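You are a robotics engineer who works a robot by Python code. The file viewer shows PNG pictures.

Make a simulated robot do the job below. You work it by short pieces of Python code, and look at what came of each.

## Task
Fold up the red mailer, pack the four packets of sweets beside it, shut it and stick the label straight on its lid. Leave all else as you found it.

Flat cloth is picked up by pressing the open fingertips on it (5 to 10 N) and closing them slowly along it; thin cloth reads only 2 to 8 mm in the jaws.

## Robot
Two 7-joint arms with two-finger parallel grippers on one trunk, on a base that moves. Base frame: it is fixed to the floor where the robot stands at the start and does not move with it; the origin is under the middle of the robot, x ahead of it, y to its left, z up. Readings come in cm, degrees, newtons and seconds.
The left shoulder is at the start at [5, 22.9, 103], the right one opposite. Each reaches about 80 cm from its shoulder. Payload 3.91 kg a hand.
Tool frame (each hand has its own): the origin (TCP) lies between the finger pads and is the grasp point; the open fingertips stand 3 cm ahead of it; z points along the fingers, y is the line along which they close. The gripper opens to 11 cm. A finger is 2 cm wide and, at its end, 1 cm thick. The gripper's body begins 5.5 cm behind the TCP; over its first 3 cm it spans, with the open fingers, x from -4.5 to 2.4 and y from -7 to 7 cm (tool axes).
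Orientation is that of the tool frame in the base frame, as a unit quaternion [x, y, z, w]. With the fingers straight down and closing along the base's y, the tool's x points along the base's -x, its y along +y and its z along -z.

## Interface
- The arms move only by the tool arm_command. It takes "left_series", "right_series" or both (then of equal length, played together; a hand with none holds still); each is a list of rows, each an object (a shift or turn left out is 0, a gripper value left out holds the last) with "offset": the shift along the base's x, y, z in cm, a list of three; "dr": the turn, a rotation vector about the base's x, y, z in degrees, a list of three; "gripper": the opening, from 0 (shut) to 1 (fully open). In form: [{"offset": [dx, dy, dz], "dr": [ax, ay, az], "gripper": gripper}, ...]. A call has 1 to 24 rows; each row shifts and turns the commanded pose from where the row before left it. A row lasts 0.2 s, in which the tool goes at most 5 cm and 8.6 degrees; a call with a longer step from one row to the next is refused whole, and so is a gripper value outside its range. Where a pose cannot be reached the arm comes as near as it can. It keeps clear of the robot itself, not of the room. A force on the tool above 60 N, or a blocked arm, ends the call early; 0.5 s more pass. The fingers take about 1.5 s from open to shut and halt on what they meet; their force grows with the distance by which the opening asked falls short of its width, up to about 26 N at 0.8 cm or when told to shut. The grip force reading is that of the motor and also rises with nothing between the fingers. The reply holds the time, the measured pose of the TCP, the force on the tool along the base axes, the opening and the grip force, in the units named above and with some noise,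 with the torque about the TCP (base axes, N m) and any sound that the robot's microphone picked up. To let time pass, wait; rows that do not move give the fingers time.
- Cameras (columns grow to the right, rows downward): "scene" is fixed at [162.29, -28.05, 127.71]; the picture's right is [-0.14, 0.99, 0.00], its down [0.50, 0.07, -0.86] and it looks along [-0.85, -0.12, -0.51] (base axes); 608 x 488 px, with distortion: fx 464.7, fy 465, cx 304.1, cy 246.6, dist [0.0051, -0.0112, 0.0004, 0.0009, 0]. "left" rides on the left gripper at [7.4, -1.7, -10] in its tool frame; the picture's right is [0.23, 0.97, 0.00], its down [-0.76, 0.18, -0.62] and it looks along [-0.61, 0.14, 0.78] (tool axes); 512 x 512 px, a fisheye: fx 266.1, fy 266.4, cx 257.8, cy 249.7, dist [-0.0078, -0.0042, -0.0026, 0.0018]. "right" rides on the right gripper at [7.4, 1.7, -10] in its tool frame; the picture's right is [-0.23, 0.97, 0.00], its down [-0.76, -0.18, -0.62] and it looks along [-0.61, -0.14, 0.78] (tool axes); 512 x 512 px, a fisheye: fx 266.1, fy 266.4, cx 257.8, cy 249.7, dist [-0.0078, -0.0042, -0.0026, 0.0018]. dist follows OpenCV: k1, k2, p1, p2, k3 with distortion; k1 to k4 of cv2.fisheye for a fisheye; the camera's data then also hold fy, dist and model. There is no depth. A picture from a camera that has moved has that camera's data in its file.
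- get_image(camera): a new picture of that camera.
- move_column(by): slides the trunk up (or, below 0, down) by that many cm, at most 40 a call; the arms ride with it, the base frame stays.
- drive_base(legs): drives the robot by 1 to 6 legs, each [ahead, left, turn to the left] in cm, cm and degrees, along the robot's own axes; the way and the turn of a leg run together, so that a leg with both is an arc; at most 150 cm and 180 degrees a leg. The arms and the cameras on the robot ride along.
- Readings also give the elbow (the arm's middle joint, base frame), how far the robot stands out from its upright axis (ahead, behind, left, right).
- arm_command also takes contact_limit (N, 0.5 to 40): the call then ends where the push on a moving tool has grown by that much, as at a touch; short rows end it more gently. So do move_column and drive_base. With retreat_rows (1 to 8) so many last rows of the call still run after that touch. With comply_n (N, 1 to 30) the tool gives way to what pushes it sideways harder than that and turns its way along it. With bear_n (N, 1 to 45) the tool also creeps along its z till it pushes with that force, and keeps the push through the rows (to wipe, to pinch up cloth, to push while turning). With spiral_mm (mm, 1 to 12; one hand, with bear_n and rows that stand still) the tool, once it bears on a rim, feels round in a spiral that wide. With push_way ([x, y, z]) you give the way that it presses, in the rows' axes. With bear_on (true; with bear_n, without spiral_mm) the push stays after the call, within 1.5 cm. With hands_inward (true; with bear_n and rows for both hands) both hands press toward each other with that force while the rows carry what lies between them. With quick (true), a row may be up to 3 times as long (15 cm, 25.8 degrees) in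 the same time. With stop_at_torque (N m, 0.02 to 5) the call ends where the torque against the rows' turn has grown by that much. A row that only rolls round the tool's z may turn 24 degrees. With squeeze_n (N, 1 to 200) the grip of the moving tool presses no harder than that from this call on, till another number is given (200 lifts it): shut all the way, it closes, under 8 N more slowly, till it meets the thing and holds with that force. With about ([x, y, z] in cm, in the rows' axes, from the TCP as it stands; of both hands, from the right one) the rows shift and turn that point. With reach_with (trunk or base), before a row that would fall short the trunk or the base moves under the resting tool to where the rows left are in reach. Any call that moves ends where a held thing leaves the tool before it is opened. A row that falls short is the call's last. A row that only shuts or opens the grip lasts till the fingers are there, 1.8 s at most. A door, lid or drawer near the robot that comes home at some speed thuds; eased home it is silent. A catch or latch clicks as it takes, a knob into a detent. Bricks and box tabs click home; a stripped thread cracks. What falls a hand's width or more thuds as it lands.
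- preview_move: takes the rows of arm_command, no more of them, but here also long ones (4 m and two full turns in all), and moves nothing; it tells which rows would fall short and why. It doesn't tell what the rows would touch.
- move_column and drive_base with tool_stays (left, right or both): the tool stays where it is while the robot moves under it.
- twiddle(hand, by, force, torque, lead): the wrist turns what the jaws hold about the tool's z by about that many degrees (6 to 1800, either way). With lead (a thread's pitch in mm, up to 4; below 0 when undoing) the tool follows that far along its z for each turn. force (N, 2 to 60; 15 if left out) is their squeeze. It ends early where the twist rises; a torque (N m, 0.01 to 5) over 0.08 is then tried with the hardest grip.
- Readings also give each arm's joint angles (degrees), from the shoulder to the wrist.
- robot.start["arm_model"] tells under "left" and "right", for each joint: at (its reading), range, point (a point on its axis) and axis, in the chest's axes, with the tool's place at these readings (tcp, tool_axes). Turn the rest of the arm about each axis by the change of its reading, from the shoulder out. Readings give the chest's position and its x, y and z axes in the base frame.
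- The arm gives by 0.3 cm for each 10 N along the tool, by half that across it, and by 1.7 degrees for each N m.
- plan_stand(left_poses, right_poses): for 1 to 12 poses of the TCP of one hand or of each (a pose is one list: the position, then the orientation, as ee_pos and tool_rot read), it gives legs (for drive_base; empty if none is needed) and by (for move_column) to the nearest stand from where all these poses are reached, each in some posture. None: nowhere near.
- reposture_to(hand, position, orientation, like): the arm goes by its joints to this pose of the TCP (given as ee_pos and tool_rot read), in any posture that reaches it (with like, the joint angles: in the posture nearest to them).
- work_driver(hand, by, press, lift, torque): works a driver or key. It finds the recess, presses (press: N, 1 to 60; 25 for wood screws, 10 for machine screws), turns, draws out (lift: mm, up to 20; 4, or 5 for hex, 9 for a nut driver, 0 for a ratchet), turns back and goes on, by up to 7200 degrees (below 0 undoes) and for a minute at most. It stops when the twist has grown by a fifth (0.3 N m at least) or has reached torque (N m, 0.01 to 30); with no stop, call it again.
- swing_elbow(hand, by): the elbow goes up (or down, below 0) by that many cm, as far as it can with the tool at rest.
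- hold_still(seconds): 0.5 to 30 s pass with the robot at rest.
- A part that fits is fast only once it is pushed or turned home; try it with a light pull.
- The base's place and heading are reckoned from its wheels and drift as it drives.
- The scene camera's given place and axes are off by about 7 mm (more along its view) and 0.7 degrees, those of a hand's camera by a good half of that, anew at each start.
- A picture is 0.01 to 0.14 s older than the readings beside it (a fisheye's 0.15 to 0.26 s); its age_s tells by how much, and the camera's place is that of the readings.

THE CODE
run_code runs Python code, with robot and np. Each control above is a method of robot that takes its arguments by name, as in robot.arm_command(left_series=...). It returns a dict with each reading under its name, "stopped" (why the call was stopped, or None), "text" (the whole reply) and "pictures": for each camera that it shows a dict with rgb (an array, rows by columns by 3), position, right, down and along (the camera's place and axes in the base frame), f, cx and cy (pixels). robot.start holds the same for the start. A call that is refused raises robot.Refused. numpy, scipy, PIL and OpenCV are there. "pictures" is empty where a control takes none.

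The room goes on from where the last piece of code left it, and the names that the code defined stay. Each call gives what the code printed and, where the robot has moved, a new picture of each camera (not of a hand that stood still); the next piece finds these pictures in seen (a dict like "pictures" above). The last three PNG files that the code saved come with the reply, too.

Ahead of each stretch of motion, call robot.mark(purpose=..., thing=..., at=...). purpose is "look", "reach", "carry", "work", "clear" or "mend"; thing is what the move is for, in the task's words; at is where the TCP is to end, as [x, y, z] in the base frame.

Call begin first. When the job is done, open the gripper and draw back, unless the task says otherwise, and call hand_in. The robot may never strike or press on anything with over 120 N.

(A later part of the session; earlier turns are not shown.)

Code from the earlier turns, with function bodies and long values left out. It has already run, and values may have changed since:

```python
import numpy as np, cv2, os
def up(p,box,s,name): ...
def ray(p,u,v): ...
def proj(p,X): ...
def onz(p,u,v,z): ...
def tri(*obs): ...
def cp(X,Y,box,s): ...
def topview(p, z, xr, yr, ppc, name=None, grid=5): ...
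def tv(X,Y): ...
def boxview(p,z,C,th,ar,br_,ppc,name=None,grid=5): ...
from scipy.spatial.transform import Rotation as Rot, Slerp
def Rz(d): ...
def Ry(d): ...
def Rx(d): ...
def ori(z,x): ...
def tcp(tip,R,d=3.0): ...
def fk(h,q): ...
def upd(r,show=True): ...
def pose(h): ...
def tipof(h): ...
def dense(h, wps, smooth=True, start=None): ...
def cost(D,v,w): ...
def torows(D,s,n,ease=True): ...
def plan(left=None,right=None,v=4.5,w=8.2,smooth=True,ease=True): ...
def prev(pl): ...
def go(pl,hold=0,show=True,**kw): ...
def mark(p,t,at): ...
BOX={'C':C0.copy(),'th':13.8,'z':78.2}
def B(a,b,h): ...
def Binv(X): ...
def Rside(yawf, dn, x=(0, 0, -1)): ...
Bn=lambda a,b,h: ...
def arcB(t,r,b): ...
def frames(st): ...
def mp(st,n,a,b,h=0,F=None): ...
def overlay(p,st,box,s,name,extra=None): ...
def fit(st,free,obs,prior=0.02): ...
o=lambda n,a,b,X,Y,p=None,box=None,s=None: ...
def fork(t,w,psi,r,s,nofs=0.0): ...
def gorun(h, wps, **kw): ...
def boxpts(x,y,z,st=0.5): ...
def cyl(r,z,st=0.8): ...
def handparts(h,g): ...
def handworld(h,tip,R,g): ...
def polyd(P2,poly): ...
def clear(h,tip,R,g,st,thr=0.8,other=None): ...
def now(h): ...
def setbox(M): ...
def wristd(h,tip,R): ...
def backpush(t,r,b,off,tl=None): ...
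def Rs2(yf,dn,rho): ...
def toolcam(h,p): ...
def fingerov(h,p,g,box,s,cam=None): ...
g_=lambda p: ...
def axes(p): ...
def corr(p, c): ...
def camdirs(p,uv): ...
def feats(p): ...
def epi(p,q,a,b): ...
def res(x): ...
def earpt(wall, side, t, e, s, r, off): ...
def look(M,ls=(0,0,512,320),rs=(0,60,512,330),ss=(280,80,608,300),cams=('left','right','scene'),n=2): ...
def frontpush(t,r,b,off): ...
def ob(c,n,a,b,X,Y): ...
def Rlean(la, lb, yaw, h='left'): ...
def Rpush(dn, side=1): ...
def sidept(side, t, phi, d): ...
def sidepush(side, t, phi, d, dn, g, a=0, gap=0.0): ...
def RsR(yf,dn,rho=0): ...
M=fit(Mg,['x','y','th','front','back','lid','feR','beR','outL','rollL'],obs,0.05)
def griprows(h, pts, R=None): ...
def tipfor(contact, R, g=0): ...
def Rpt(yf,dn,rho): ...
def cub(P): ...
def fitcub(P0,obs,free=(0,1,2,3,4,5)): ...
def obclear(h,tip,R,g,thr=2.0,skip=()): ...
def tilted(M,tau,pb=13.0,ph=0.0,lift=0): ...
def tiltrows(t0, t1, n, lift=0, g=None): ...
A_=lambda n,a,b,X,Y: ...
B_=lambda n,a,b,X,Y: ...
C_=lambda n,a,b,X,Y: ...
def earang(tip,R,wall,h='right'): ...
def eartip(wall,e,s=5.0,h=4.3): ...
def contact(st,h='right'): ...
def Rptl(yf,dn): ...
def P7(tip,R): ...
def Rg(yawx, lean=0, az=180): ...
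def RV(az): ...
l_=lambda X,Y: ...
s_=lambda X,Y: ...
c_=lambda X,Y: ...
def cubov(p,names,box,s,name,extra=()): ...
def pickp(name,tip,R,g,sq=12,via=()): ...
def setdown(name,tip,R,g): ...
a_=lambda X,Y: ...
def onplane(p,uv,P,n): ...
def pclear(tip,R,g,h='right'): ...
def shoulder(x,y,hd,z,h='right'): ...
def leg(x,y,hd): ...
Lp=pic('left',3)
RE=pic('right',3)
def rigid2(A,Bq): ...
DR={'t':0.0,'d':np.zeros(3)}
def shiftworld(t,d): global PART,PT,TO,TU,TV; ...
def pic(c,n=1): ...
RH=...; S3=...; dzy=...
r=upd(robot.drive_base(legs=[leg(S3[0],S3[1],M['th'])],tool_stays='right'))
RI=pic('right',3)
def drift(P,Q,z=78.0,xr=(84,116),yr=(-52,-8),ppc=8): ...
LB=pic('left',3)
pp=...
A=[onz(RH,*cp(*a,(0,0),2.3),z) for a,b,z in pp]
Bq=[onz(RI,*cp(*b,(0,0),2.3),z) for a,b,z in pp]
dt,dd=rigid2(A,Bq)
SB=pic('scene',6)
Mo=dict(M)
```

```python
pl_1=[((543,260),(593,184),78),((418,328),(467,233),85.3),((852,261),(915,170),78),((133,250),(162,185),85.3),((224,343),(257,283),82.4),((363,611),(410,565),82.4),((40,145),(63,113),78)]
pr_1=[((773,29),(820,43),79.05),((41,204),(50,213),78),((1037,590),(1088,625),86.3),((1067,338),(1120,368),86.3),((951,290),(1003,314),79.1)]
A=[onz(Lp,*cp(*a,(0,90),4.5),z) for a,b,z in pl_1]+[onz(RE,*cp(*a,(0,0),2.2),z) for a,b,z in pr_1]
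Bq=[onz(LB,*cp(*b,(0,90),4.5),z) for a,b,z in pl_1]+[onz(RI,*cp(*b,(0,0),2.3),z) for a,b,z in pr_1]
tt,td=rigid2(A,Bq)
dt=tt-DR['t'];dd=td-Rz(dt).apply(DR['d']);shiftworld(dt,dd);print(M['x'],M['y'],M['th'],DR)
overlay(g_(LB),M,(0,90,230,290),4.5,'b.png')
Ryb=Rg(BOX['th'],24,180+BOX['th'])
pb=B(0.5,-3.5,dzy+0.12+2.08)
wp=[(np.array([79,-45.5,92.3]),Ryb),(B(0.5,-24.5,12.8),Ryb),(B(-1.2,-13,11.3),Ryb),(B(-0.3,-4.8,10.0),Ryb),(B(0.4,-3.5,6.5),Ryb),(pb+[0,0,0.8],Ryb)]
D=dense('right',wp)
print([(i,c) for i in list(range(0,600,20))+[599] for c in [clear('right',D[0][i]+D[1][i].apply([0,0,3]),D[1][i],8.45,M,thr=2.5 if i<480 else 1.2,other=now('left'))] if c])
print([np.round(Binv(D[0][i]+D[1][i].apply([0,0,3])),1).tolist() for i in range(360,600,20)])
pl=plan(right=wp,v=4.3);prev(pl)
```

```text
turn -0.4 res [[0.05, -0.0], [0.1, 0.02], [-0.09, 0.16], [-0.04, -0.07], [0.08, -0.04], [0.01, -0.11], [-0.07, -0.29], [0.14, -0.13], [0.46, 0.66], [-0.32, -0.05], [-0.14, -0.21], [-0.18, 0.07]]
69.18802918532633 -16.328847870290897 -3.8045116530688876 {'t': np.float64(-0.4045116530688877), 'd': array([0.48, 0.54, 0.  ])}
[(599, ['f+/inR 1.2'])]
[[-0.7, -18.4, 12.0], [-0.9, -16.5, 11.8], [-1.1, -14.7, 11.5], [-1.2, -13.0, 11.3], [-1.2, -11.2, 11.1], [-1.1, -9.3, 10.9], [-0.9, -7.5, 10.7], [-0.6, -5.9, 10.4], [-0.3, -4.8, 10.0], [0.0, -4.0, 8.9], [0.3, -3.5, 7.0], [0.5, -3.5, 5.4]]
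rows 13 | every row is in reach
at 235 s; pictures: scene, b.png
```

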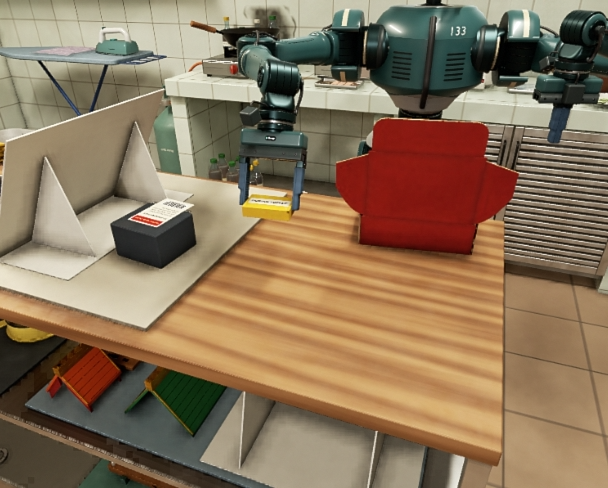

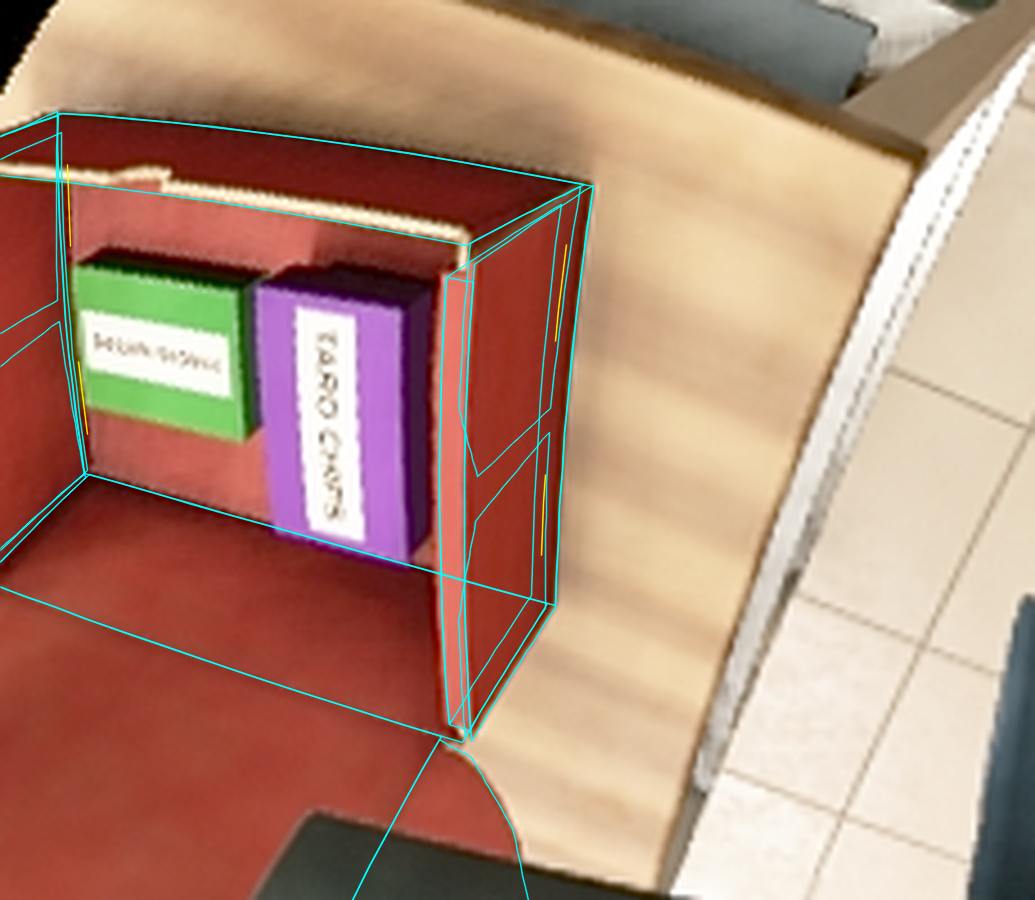

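```python
print('purple inner edge',Binv(onz(LB,*cp(257,283,(0,90),4.5),82.4)),'green',Binv(onz(LB,*cp(245,440,(0,90),4.5),80.3)))
pb=B(0.5,-3.65,dzy+0.12+2.08)
wp[-2]=(B(0.4,-3.6,6.5),Ryb);wp[-1]=(pb+[0,0,0.9],Ryb)
mark('carry','yellow packet of sweets',tcp(pb,Ryb))
r=go(plan(right=wp,v=4.3))
print(Binv(tipof('right')))
if not r['stopped'] and np.linalg.norm(r['right_force'])<2.5: r=setdown('yellow',pb,Ryb,9.15)
V=look(M,ls=(0,90,230,290),rs=(40,0,480,320),cams=('right','left'))
```

```text
purple inner edge [-4.31  2.44  4.18] green [ 2.51 -0.09  2.08]
t 237.8 stopped: None
  left tip [60.01 10.96 96.82] z [ 0.  0. -1.] x [-1.   -0.03 -0.  ] F [-0.4, -0.2, -0.9] T [0.0, 0.0, 0.0] op 0.0 gf 20.5 q [78, 66, -60, 127, 97, -108, 66]
  right tip [ 69.36 -19.95  82.05] z [ 0.41 -0.03 -0.91] x [ 0.91 -0.06  0.41] F [0.5, 0.4, -0.5] T [-0.02, 0.01, -0.02] op 8.44 gf 9.9 q [83, 23, -99, 110, -125, 82, 92]
  > right joints allow a turn about the tool's z of: [110.0, -280.0]
[ 0.42 -3.6   3.83]
t 238.9 stopped: stopped in row 2 (right hand): the force on the tool changed by as much as was asked; the commanded pose now lies on the row's line, as far along as the tool got
  left tip [60.   10.97 96.81] z [ 0.  0. -1.] x [-1.   -0.03 -0.  ] F [0.0, -0.2, -0.3] T [0.0, 0.0, 0.02] op 0.0 gf 20.8 q [78, 66, -60, 126, 97, -108, 66]
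  right tip [ 69.52 -20.09  81.35] z [ 0.41 -0.03 -0.91] x [ 0.91 -0.06  0.41] F [-0.3, 0.0, 0.6] T [-0.02, 0.0, 0.02] op 8.44 gf 10.4 q [82, 23, -100, 109, -126, 81, 92]
  > right joints allow a turn about the tool's z of: [110.0, -290.0]
  > stopped in row 2 (right hand): the force on the tool changed by as much as was asked; the commanded pose now lies on the row's line, as far along as the tool got
box coords [ 0.58 -3.73  3.13]
at 240 s; pictures: scene, right, a.png, b.png
```

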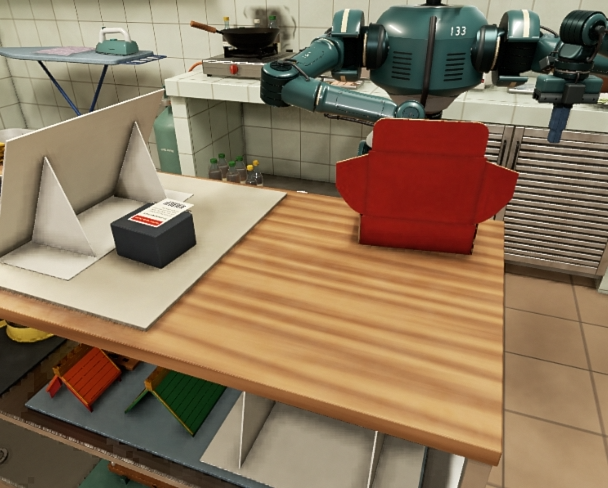

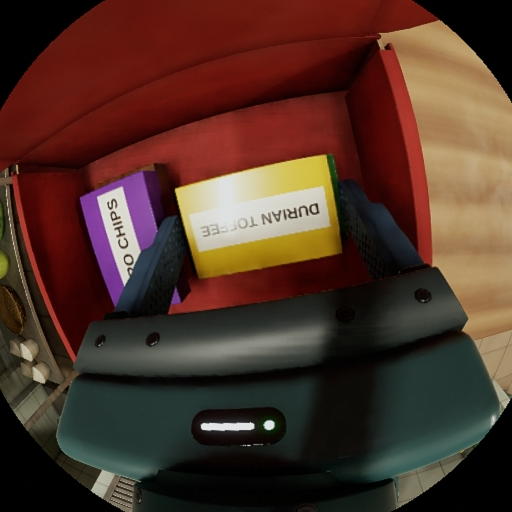

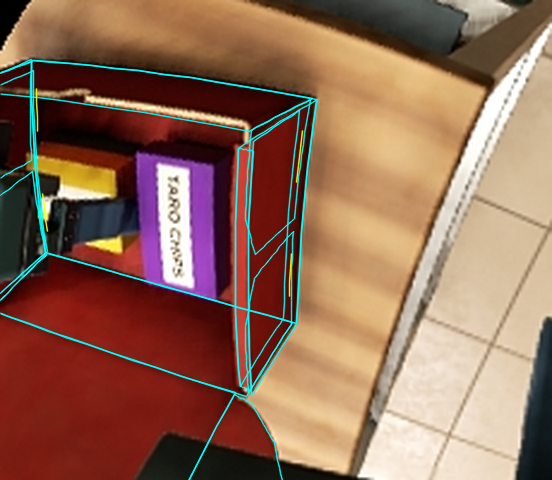

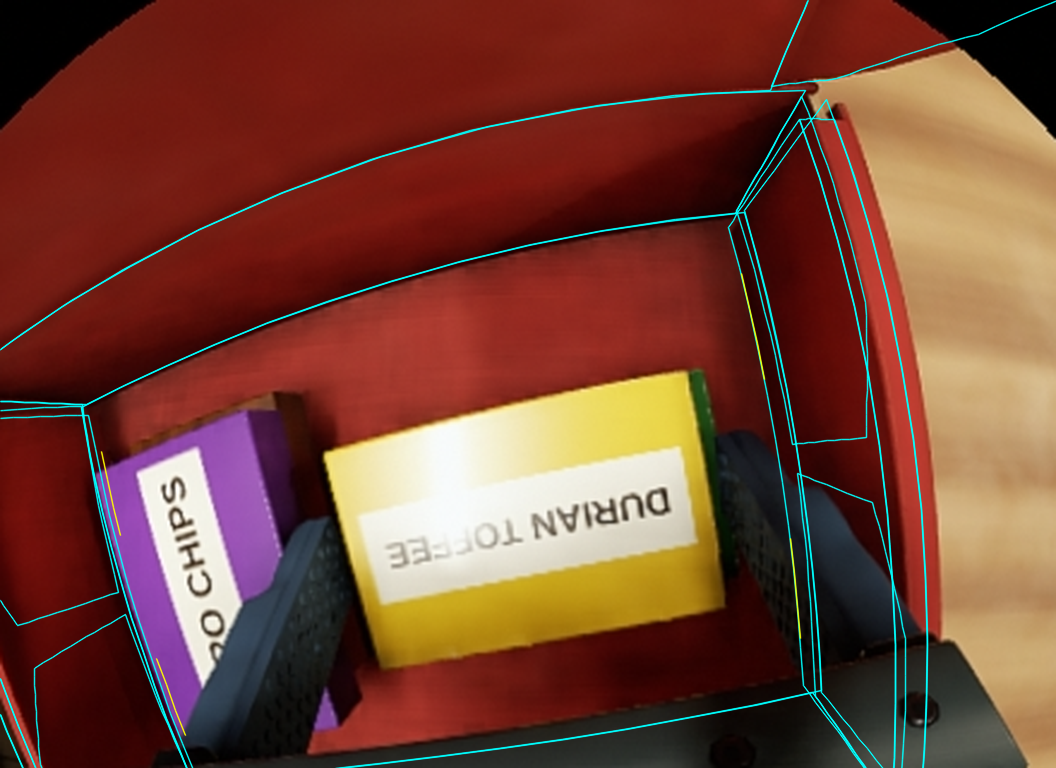

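```python
def lidframe(beta,back):
    b=np.radians(beta);k=np.radians(back)
    return np.array([7.4+7.05*np.cos(k),0,7.05*np.sin(k)]),np.array([-np.cos(b),0,np.sin(b)]),np.array([-np.sin(b),0,-np.cos(b)])
def wingpose(side,beta,e,back=87,r0=10.4,s0=3.2,lam=15,out=0.0):
    H,rh,sh=lidframe(beta,back);E=np.radians(e);bh=np.array([0,side,0.]);L=np.radians(lam)
    w=bh*np.cos(E)+sh*np.sin(E);n=bh*np.sin(E)-sh*np.cos(E)
    z=-rh*np.cos(L)-w*np.sin(L)
    P=H+r0*rh+10.5*bh+s0*w+0.1*n-out*z
    return B(*P),Rz(BOX['th'])*ori(z,w*side)
def lidstate(beta,e,back,f=0):
    st=dict(M);st.update(back=back,lid=180-back-beta,wingL=e,wingR=e,flap=f);return st
print(M)
SEQ=[(95.5,0,87),(97,25,86.5),(97,50,86.5),(96,75,86.5),(92,97,87),(80,101,88),(65,101,90),(50,100,91),(35,98,91)]
for be,e,bk in SEQ:
    st=lidstate(be,e,bk);TL,RL=wingpose(1,be,e,bk);TR,RR=wingpose(-1,be,e,bk)
    print(be,e,np.round(Binv(TL),1),wristd('left',TL,RL),[c for c in clear('left',TL,RL,0.3,st,thr=1.5,other=('right',TR,RR,0.3)) if 'wingL' not in c or c[0]!='f'],[c for c in clear('right',TR,RR,0.3,st,thr=1.5) if 'wingR' not in c or c[0]!='f'])
TL,RL=wingpose(1,95.5,0,out=5);TR,RR=wingpose(-1,95.5,0,out=5)
R0r=pose('right')[1];slr=Slerp([0,1],Rot.concatenate([R0r,RR]));R0l=pose('left')[1];sll=Slerp([0,1],Rot.concatenate([R0l,RL]))
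wr=[(B(0.2,-3.7,6.0),R0r,9.15),(B(-1.0,-4.8,10.5),R0r,9.0),(B(-2,-12,17),slr(0.25),7),(B(1.5,-16,23),slr(0.7),4.5),(TR,RR,3.2)]
wl=[(B(-5,23,21),sll(0.45),1.5),(B(2.5,17.5,23.2),sll(0.85),3),(TL,RL,3.2)]
for h,w in(('right',wr),('left',wl)):
    D=dense(h,w);print(h,[(i,c) for i in list(range(0,600,20))+[599] for c in [clear(h,D[0][i]+D[1][i].apply([0,0,3]),D[1][i],D[2][i],M,thr=1.0 if i<130 else 1.8)] if c])
pl=plan(left=wl,right=wr);prev(pl)
prev(plan(left=wl+[wingpose(1,*s) for s in SEQ],right=wr+[wingpose(-1,*s) for s in SEQ]))
```

```text
{'x': 69.18802918532633, 'y': -16.328847870290897, 'z': 78.22, 'th': np.float64(-3.8045116530688876), 'back': 87, 'wingL': 1.8955312744712067, 'lid': -2.2013655808080186, 'flap': 0.9167729908749722, 'beL': 90, 'beR': 90, 'front': 87, 'feL': 90, 'feR': 90, 'outL': 89, 'rollL': 180, 'outR': 90, 'rollR': 180}
95.5 0 [ 8.9 13.7 17.4] 52.1 [] []
97 25 [ 7.8 13.4 17.5] 49.3 [] []
97 50 [ 6.7 12.6 17.7] 46.6 [] []
96 75 [ 5.9 11.4 17.7] 44.9 ['body/flap 1.4'] []
92 97 [ 4.9 10.2 17.5] 43.2 ['body/flap 1.0'] []
80 101 [ 2.7 10.  16.7] 37.1 ['body/flap 0.9'] []
65 101 [ 0.1 10.  15.1] 30.2 ['body/flap 0.9'] []
50 100 [-1.8 10.  13. ] 26.0 ['body/flap 0.9'] []
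35 98 [-3.1 10.2 10.4] 26.3 ['body/flap 0.9'] []
right [(0, ['f+/stripR 1.0', 'f+/inR 0.7']), (20, ['f+/stripR 0.9', 'f+/inR 0.8'])]
left []
rows 14 | every row is in reach
rows 34 | every row is in reach
at 240 s; pictures: scene
```

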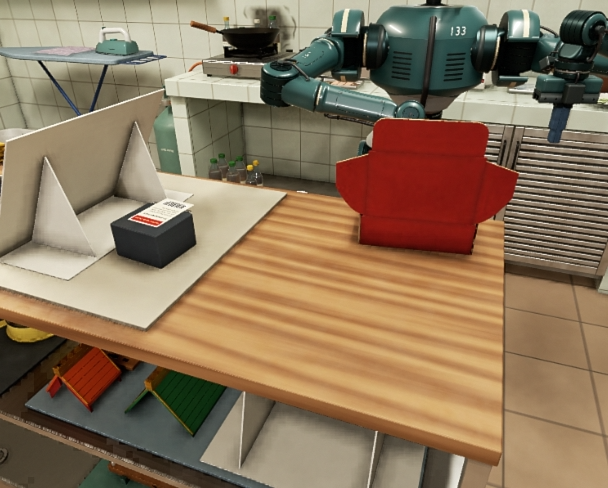

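```python
mark('reach','wings of the lid of the red mailer',tcp(TR,RR))
r=go(pl,squeeze_n=200)
print(Binv(tipof('left')),Binv(tipof('right')))
V=look(M,ls=(60,40,460,320),rs=(60,40,460,320),ss=(300,20,560,260))
```

```text
t 243.1 stopped: None
  left tip [ 79.5   -2.03 100.56] z [-0.11 -0.25 -0.96] x [ 0.04  0.97 -0.25] F [0.1, -0.2, 0.0] T [0.02, 0.01, 0.0] op 3.2 gf 0.1 q [88, 28, -66, 66, 95, -106, -48]
  right tip [ 77.73 -31.88 100.4 ] z [-0.07  0.26 -0.96] x [0.08 0.96 0.25] F [-0.2, 0.6, 0.5] T [0.02, -0.02, -0.01] op 3.19 gf 0.1 q [96, 30, -80, 67, -76, 99, -49]
  > left joints allow a turn about the tool's z of: [120.0, -220.0]
  > right joints allow a turn about the tool's z of: [240.0, -120.0]
[ 9.34 14.95 22.34] [  9.55 -14.95  22.18]
at 243 s; pictures: scene, right, left, a.png, b.png, c.png
```

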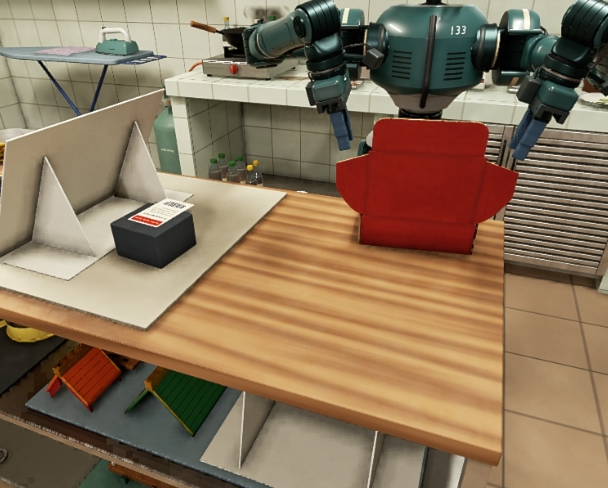

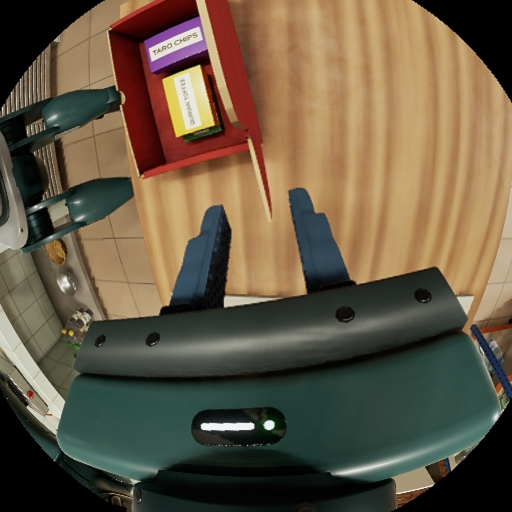

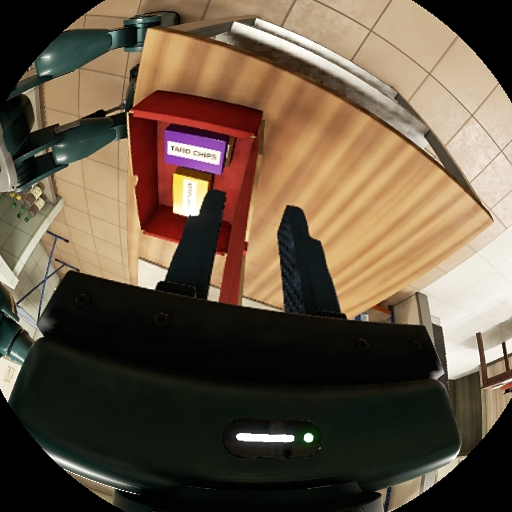

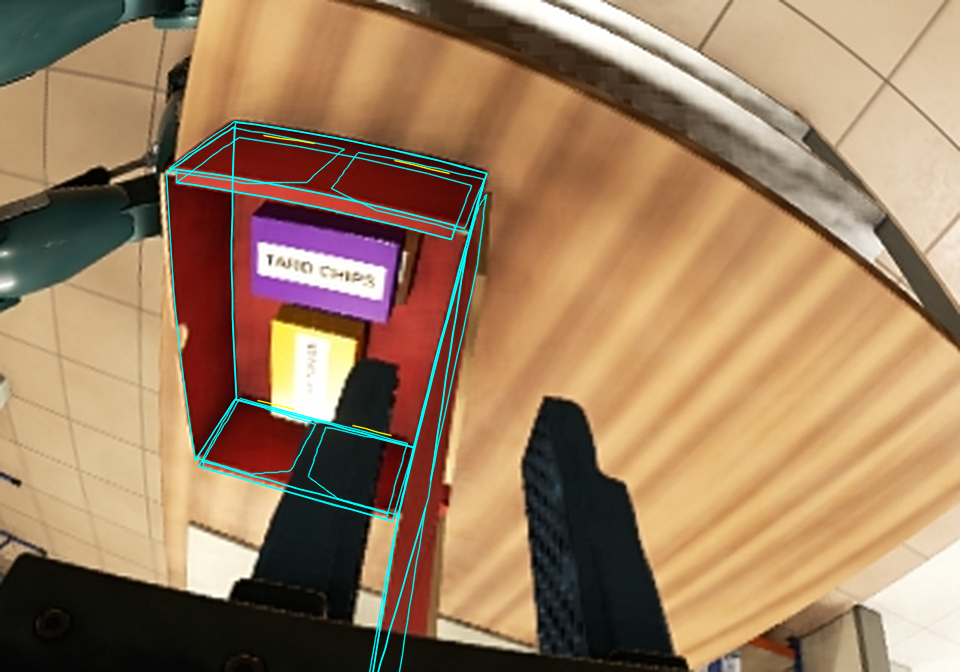

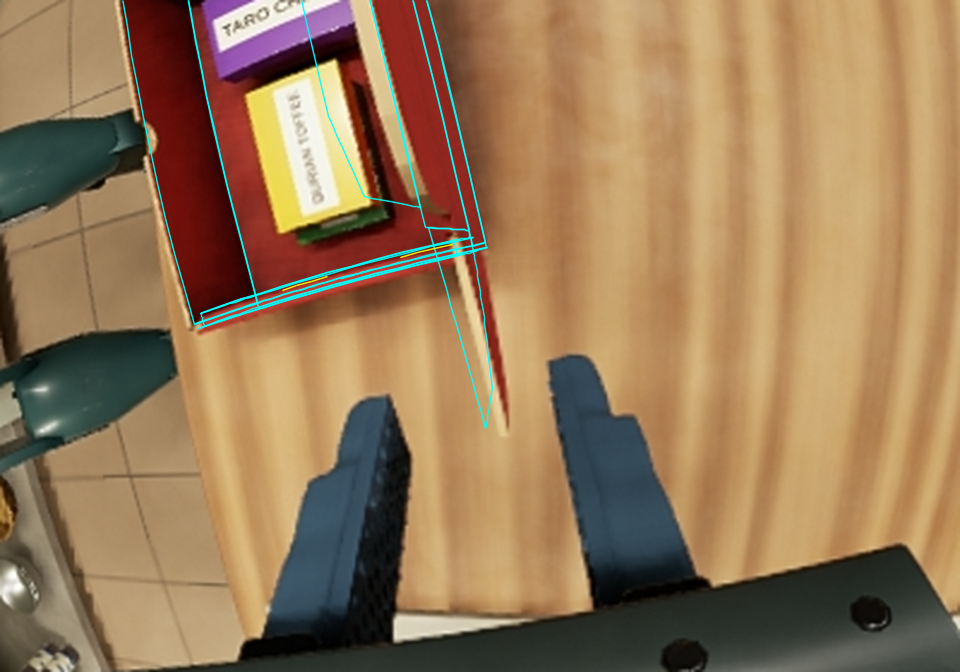

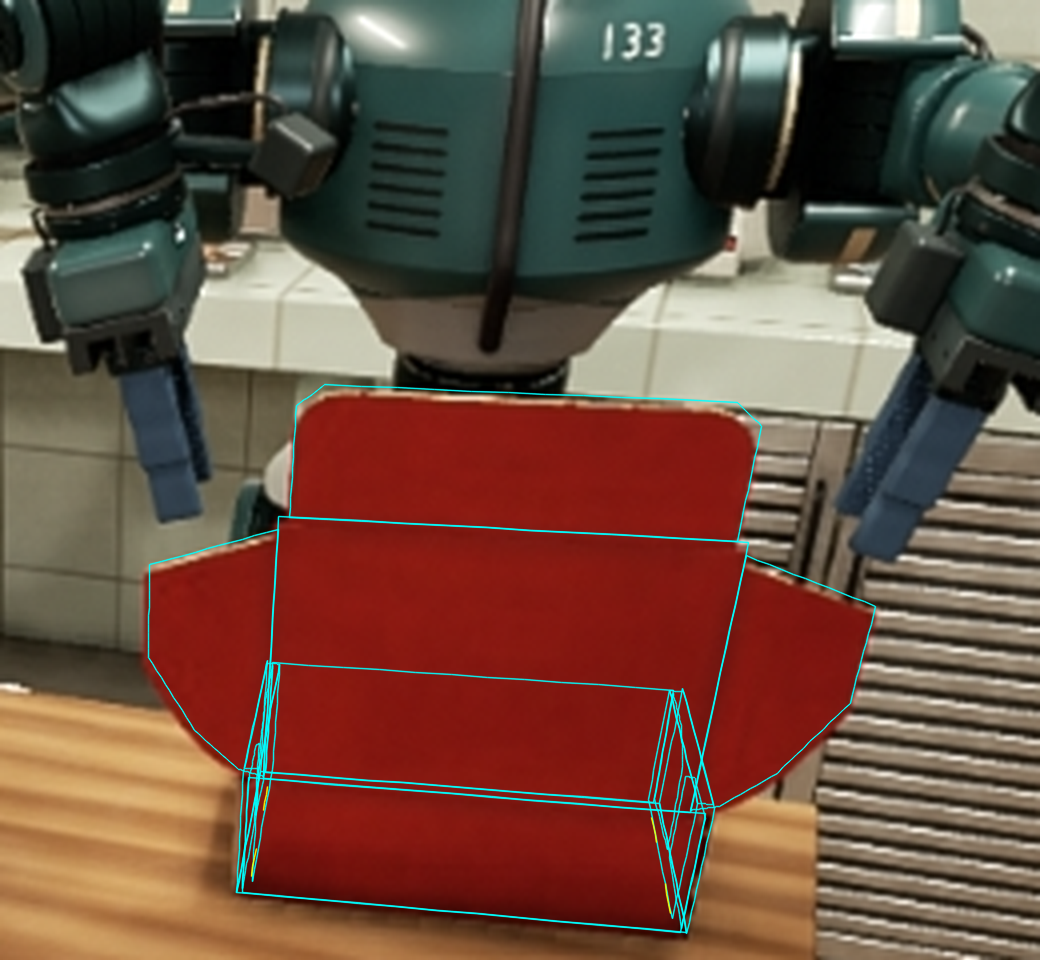

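```python
wl=[(*wingpose(1,96.8,1,86.7,out=2.5),2.8),(*wingpose(1,96.8,1,86.7),1.4)];wr=[(*wingpose(-1,96.8,0.5,86.7,out=2.5),2.8),(*wingpose(-1,96.8,0.5,86.7),1.4)]
pl=plan(left=wl,right=wr,v=1.8)
for h in pl: pl[h].append({'gripper':0})
mark('reach','wings of the lid of the red mailer',tcp(*wr[-1][:2]))
r=go(pl,squeeze_n=14)
print(Binv(tipof('left')),Binv(tipof('right')),Binv(wl[-1][0]),Binv(wr[-1][0]))
M.update(lidstate(96.8,1,86.7))
V=look(M,ls=(60,40,460,320),rs=(60,40,460,320),ss=(300,60,560,260))
```

```text
t 244.9 stopped: None
  left tip [79.22 -3.23 95.57] z [-0.13 -0.26 -0.96] x [ 0.02  0.97 -0.26] F [-0.1, -0.2, 0.0] T [0.01, -0.02, 0.0] op 0.2 gf 24.7 q [83, 27, -67, 68, 93, -101, -47]
  right tip [ 77.3  -30.7   95.61] z [-0.1   0.26 -0.96] x [0.11 0.96 0.25] F [0.2, -0.7, 1.0] T [-0.03, -0.06, -0.02] op 0.19 gf 25.2 q [91, 30, -81, 70, -77, 94, -47]
  > left joints allow a turn about the tool's z of: [120.0, -220.0]
  > right joints allow a turn about the tool's z of: [220.0, -120.0]
[ 9.14 13.74 17.35] [  9.05 -13.8   17.39] [ 9.08 13.7  17.36] [  9.11 -13.7   17.36]
at 245 s; pictures: scene, right, left, a.png, b.png, c.png
```

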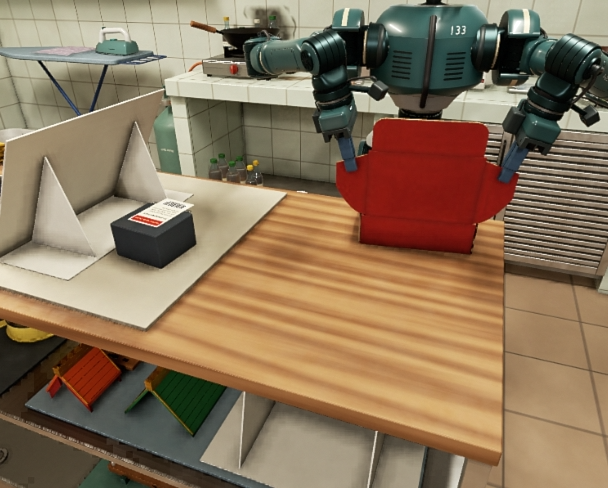

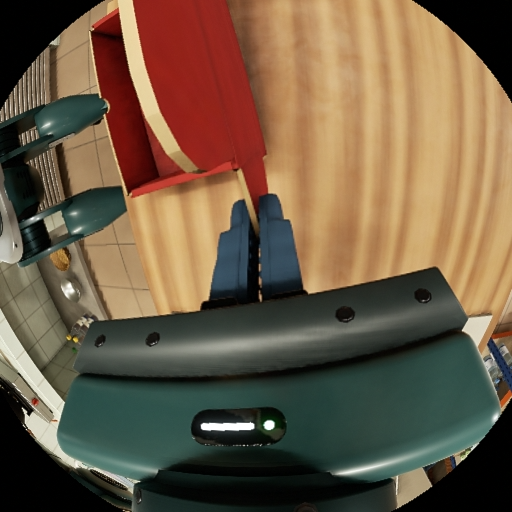

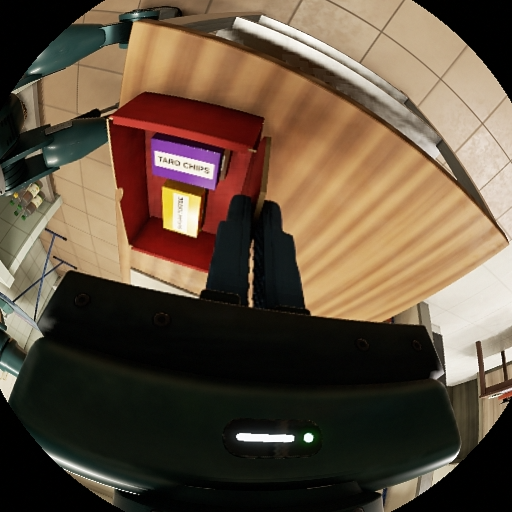

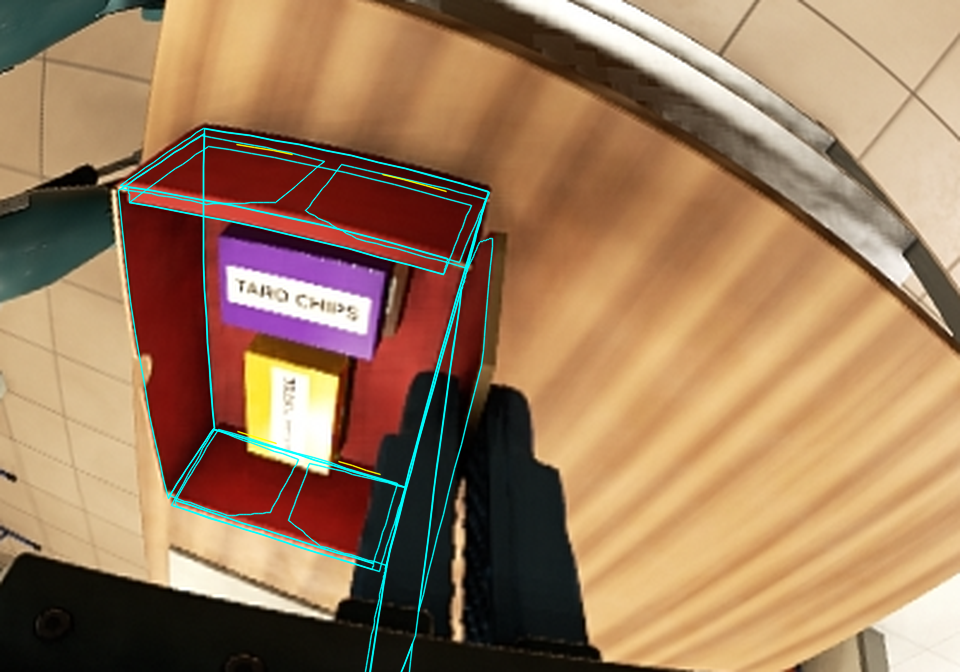

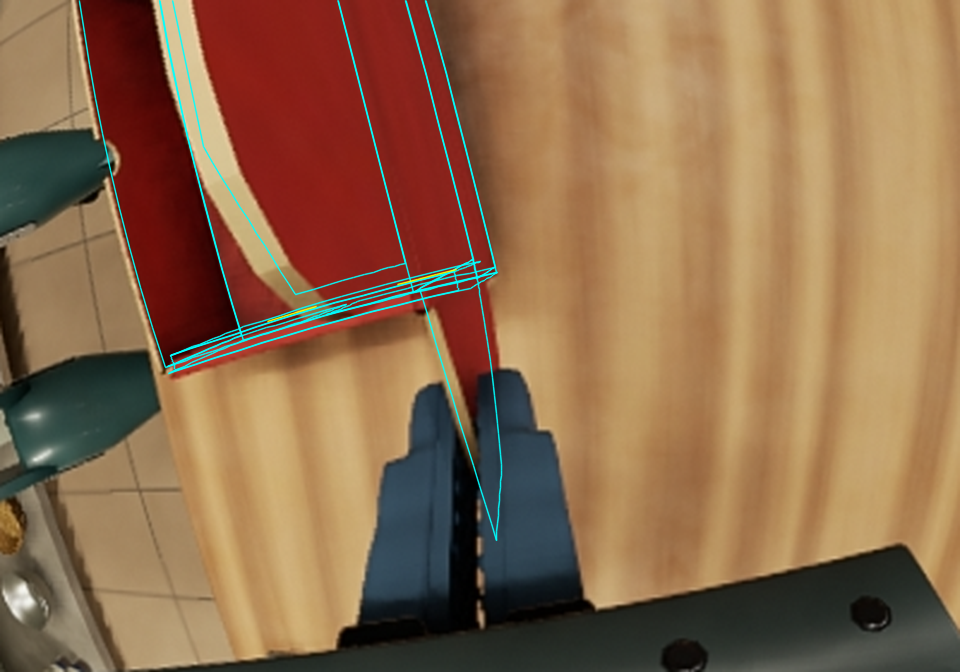

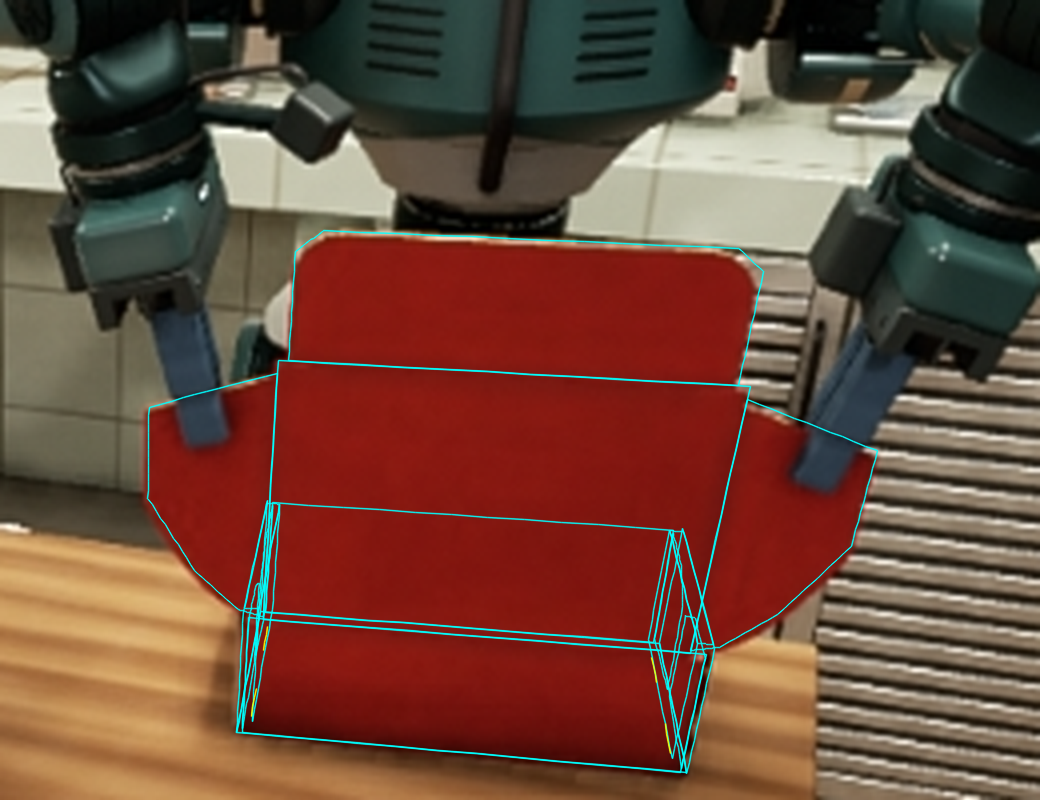

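```python
es=np.linspace(0,100,11)[1:]
SEQ=[(float(np.interp(e,[0,20,70,100],[96.8,97.5,97,92])),float(e),86.7) for e in es]
pl=plan(left=[wingpose(1,*s) for s in SEQ],right=[wingpose(-1,*s) for s in SEQ],w=7.5)
mark('work','fold in the wings of the lid of the red mailer',tcp(*wingpose(-1,*SEQ[-1])))
r=go(pl,squeeze_n=14)
print(Binv(tipof('left')),Binv(tipof('right')),Binv(wingpose(1,*SEQ[-1])[0]))
M.update(lidstate(92,100,86.7))
V=look(M,ls=(60,40,460,320),rs=(60,40,460,320),ss=(300,60,560,260))
```

```text
t 248.4 stopped: None
  left tip [74.76 -6.74 95.77] z [ 0.23  0.03 -0.97] x [-0.97 -0.1  -0.23] F [-1.0, -4.7, -1.3] T [-0.05, -0.07, -0.31] op 0.26 gf 14.2 q [86, 28, -74, 97, 75, -101, 75]
  right tip [ 73.55 -26.61  95.77] z [ 0.22 -0.06 -0.97] x [ 0.95 -0.23  0.23] F [1.2, 4.8, -1.0] T [0.12, 0.18, 0.27] op 0.22 gf 14.0 q [100, 29, -92, 97, -94, 89, 78]
  > left joints allow a turn about the tool's z of: [250.0, -100.0]
  > right joints allow a turn about the tool's z of: [90.0, -250.0]
[ 4.92  9.93 17.55] [ 5.03 -9.97 17.55] [ 5.   10.04 17.54]
at 248 s; pictures: scene, right, left, a.png, b.png, c.png
```

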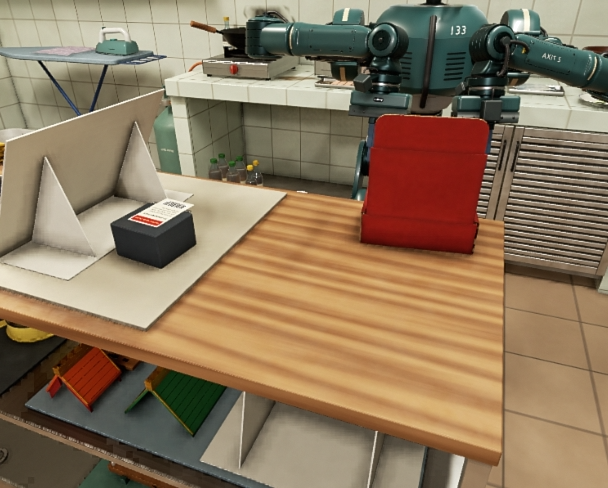

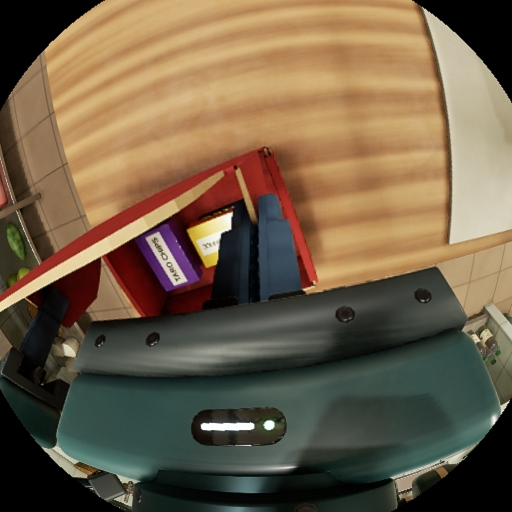

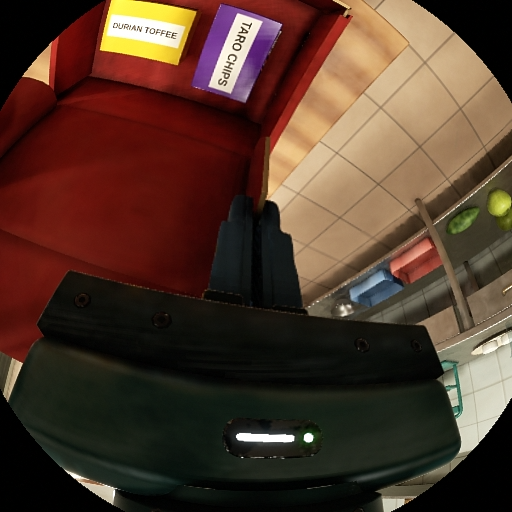

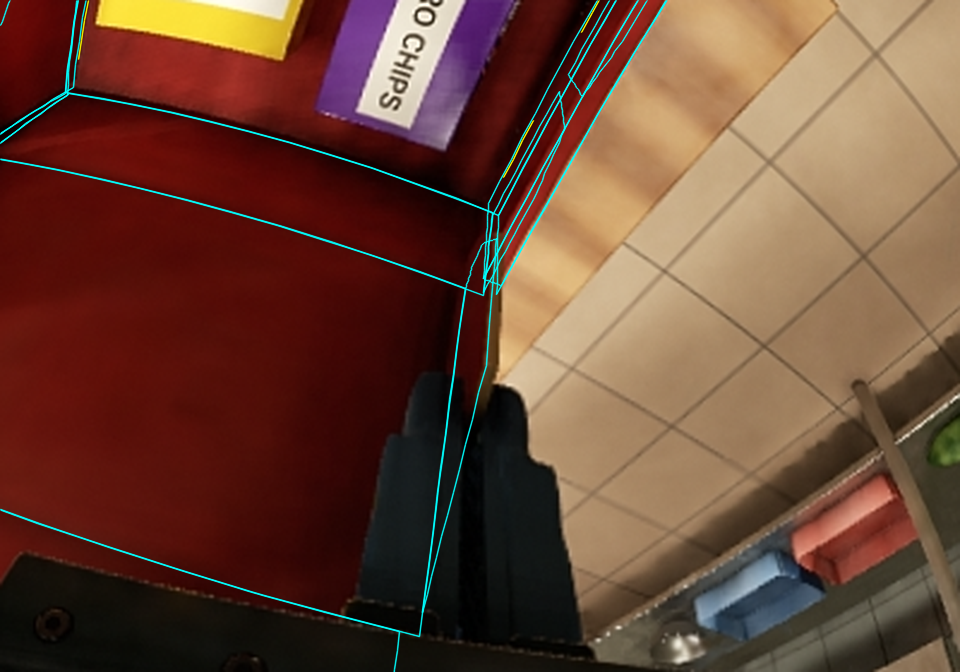

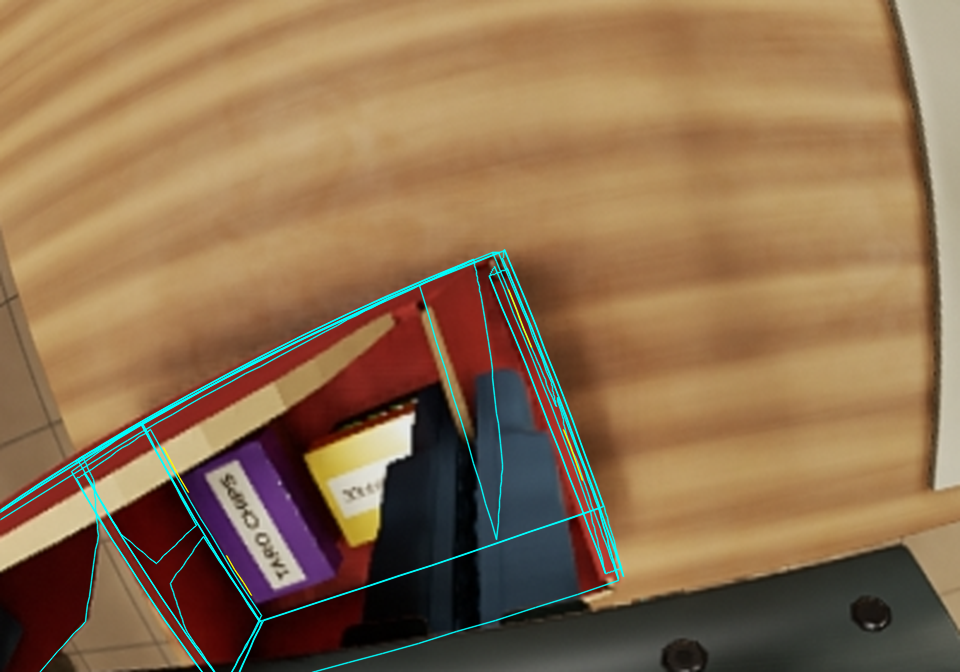

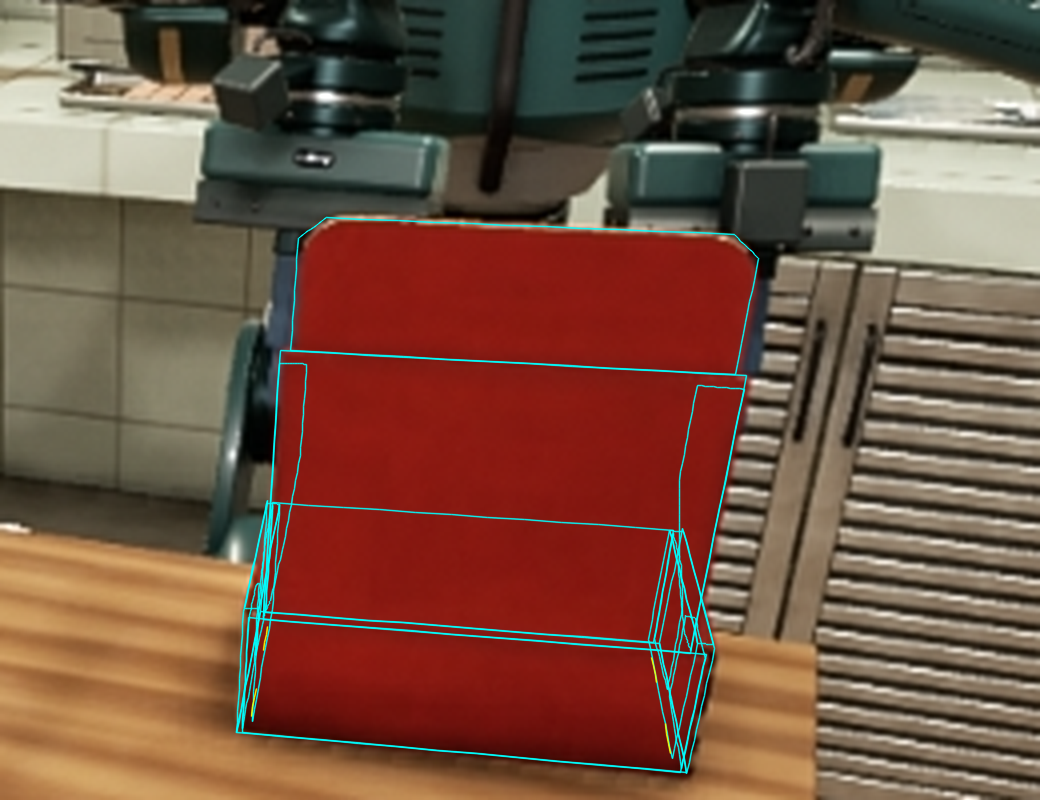

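```python
def wp2_(side,be,e,bk):
    T,R=wingpose(side,be,e,bk);return T-side*0.1*(B(0,1,0)-B(0,0,0)),R
bs=np.linspace(92,35,8)[1:]
SEQ=[(float(b),float(np.interp(b,[35,60,92],[98,100,100])),float(np.interp(b,[35,50,70,92],[90.5,90,88,86.7]))) for b in bs]
pl=plan(left=[wp2_(1,*s) for s in SEQ],right=[wp2_(-1,*s) for s in SEQ],w=6);prev(pl)
mark('work','swing the lid of the red mailer down',tcp(*wp2_(-1,*SEQ[-1])))
r=go(pl)
print(Binv(tipof('left')),Binv(tipof('right')),Binv(wp2_(1,*SEQ[-1])[0]))
M.update(lidstate(*SEQ[-1]))
V=look(M,ls=(0,0,460,320),rs=(60,40,460,320),ss=(320,120,540,270))
```

```text
rows 11 | every row is in reach
t 251.1 stopped: None
  left tip [66.91 -6.1  88.53] z [ 0.94 -0.02 -0.34] x [-0.34 -0.12 -0.93] F [-1.5, -3.5, -0.2] T [0.12, -0.15, -0.17] op 0.2 gf 14.4 q [72, 32, -112, 137, -9, -107, 114]
  right tip [ 65.57 -26.1   88.93] z [ 0.94 -0.09 -0.33] x [ 0.32 -0.16  0.94] F [2.5, 5.9, 2.3] T [-0.3, -0.08, 0.07] op 0.22 gf 14.8 q [103, 10, -139, 137, -164, 106, 152]
  > left joints allow a turn about the tool's z of: [330.0, -120.0]
  > right joints allow a turn about the tool's z of: [20.0, -340.0]
[-2.96 10.05 10.31] [-2.96 -9.99 10.71] [-3.01 10.05 10.41]
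at 251 s; pictures: scene, right, left, a.png, b.png, c.png
```

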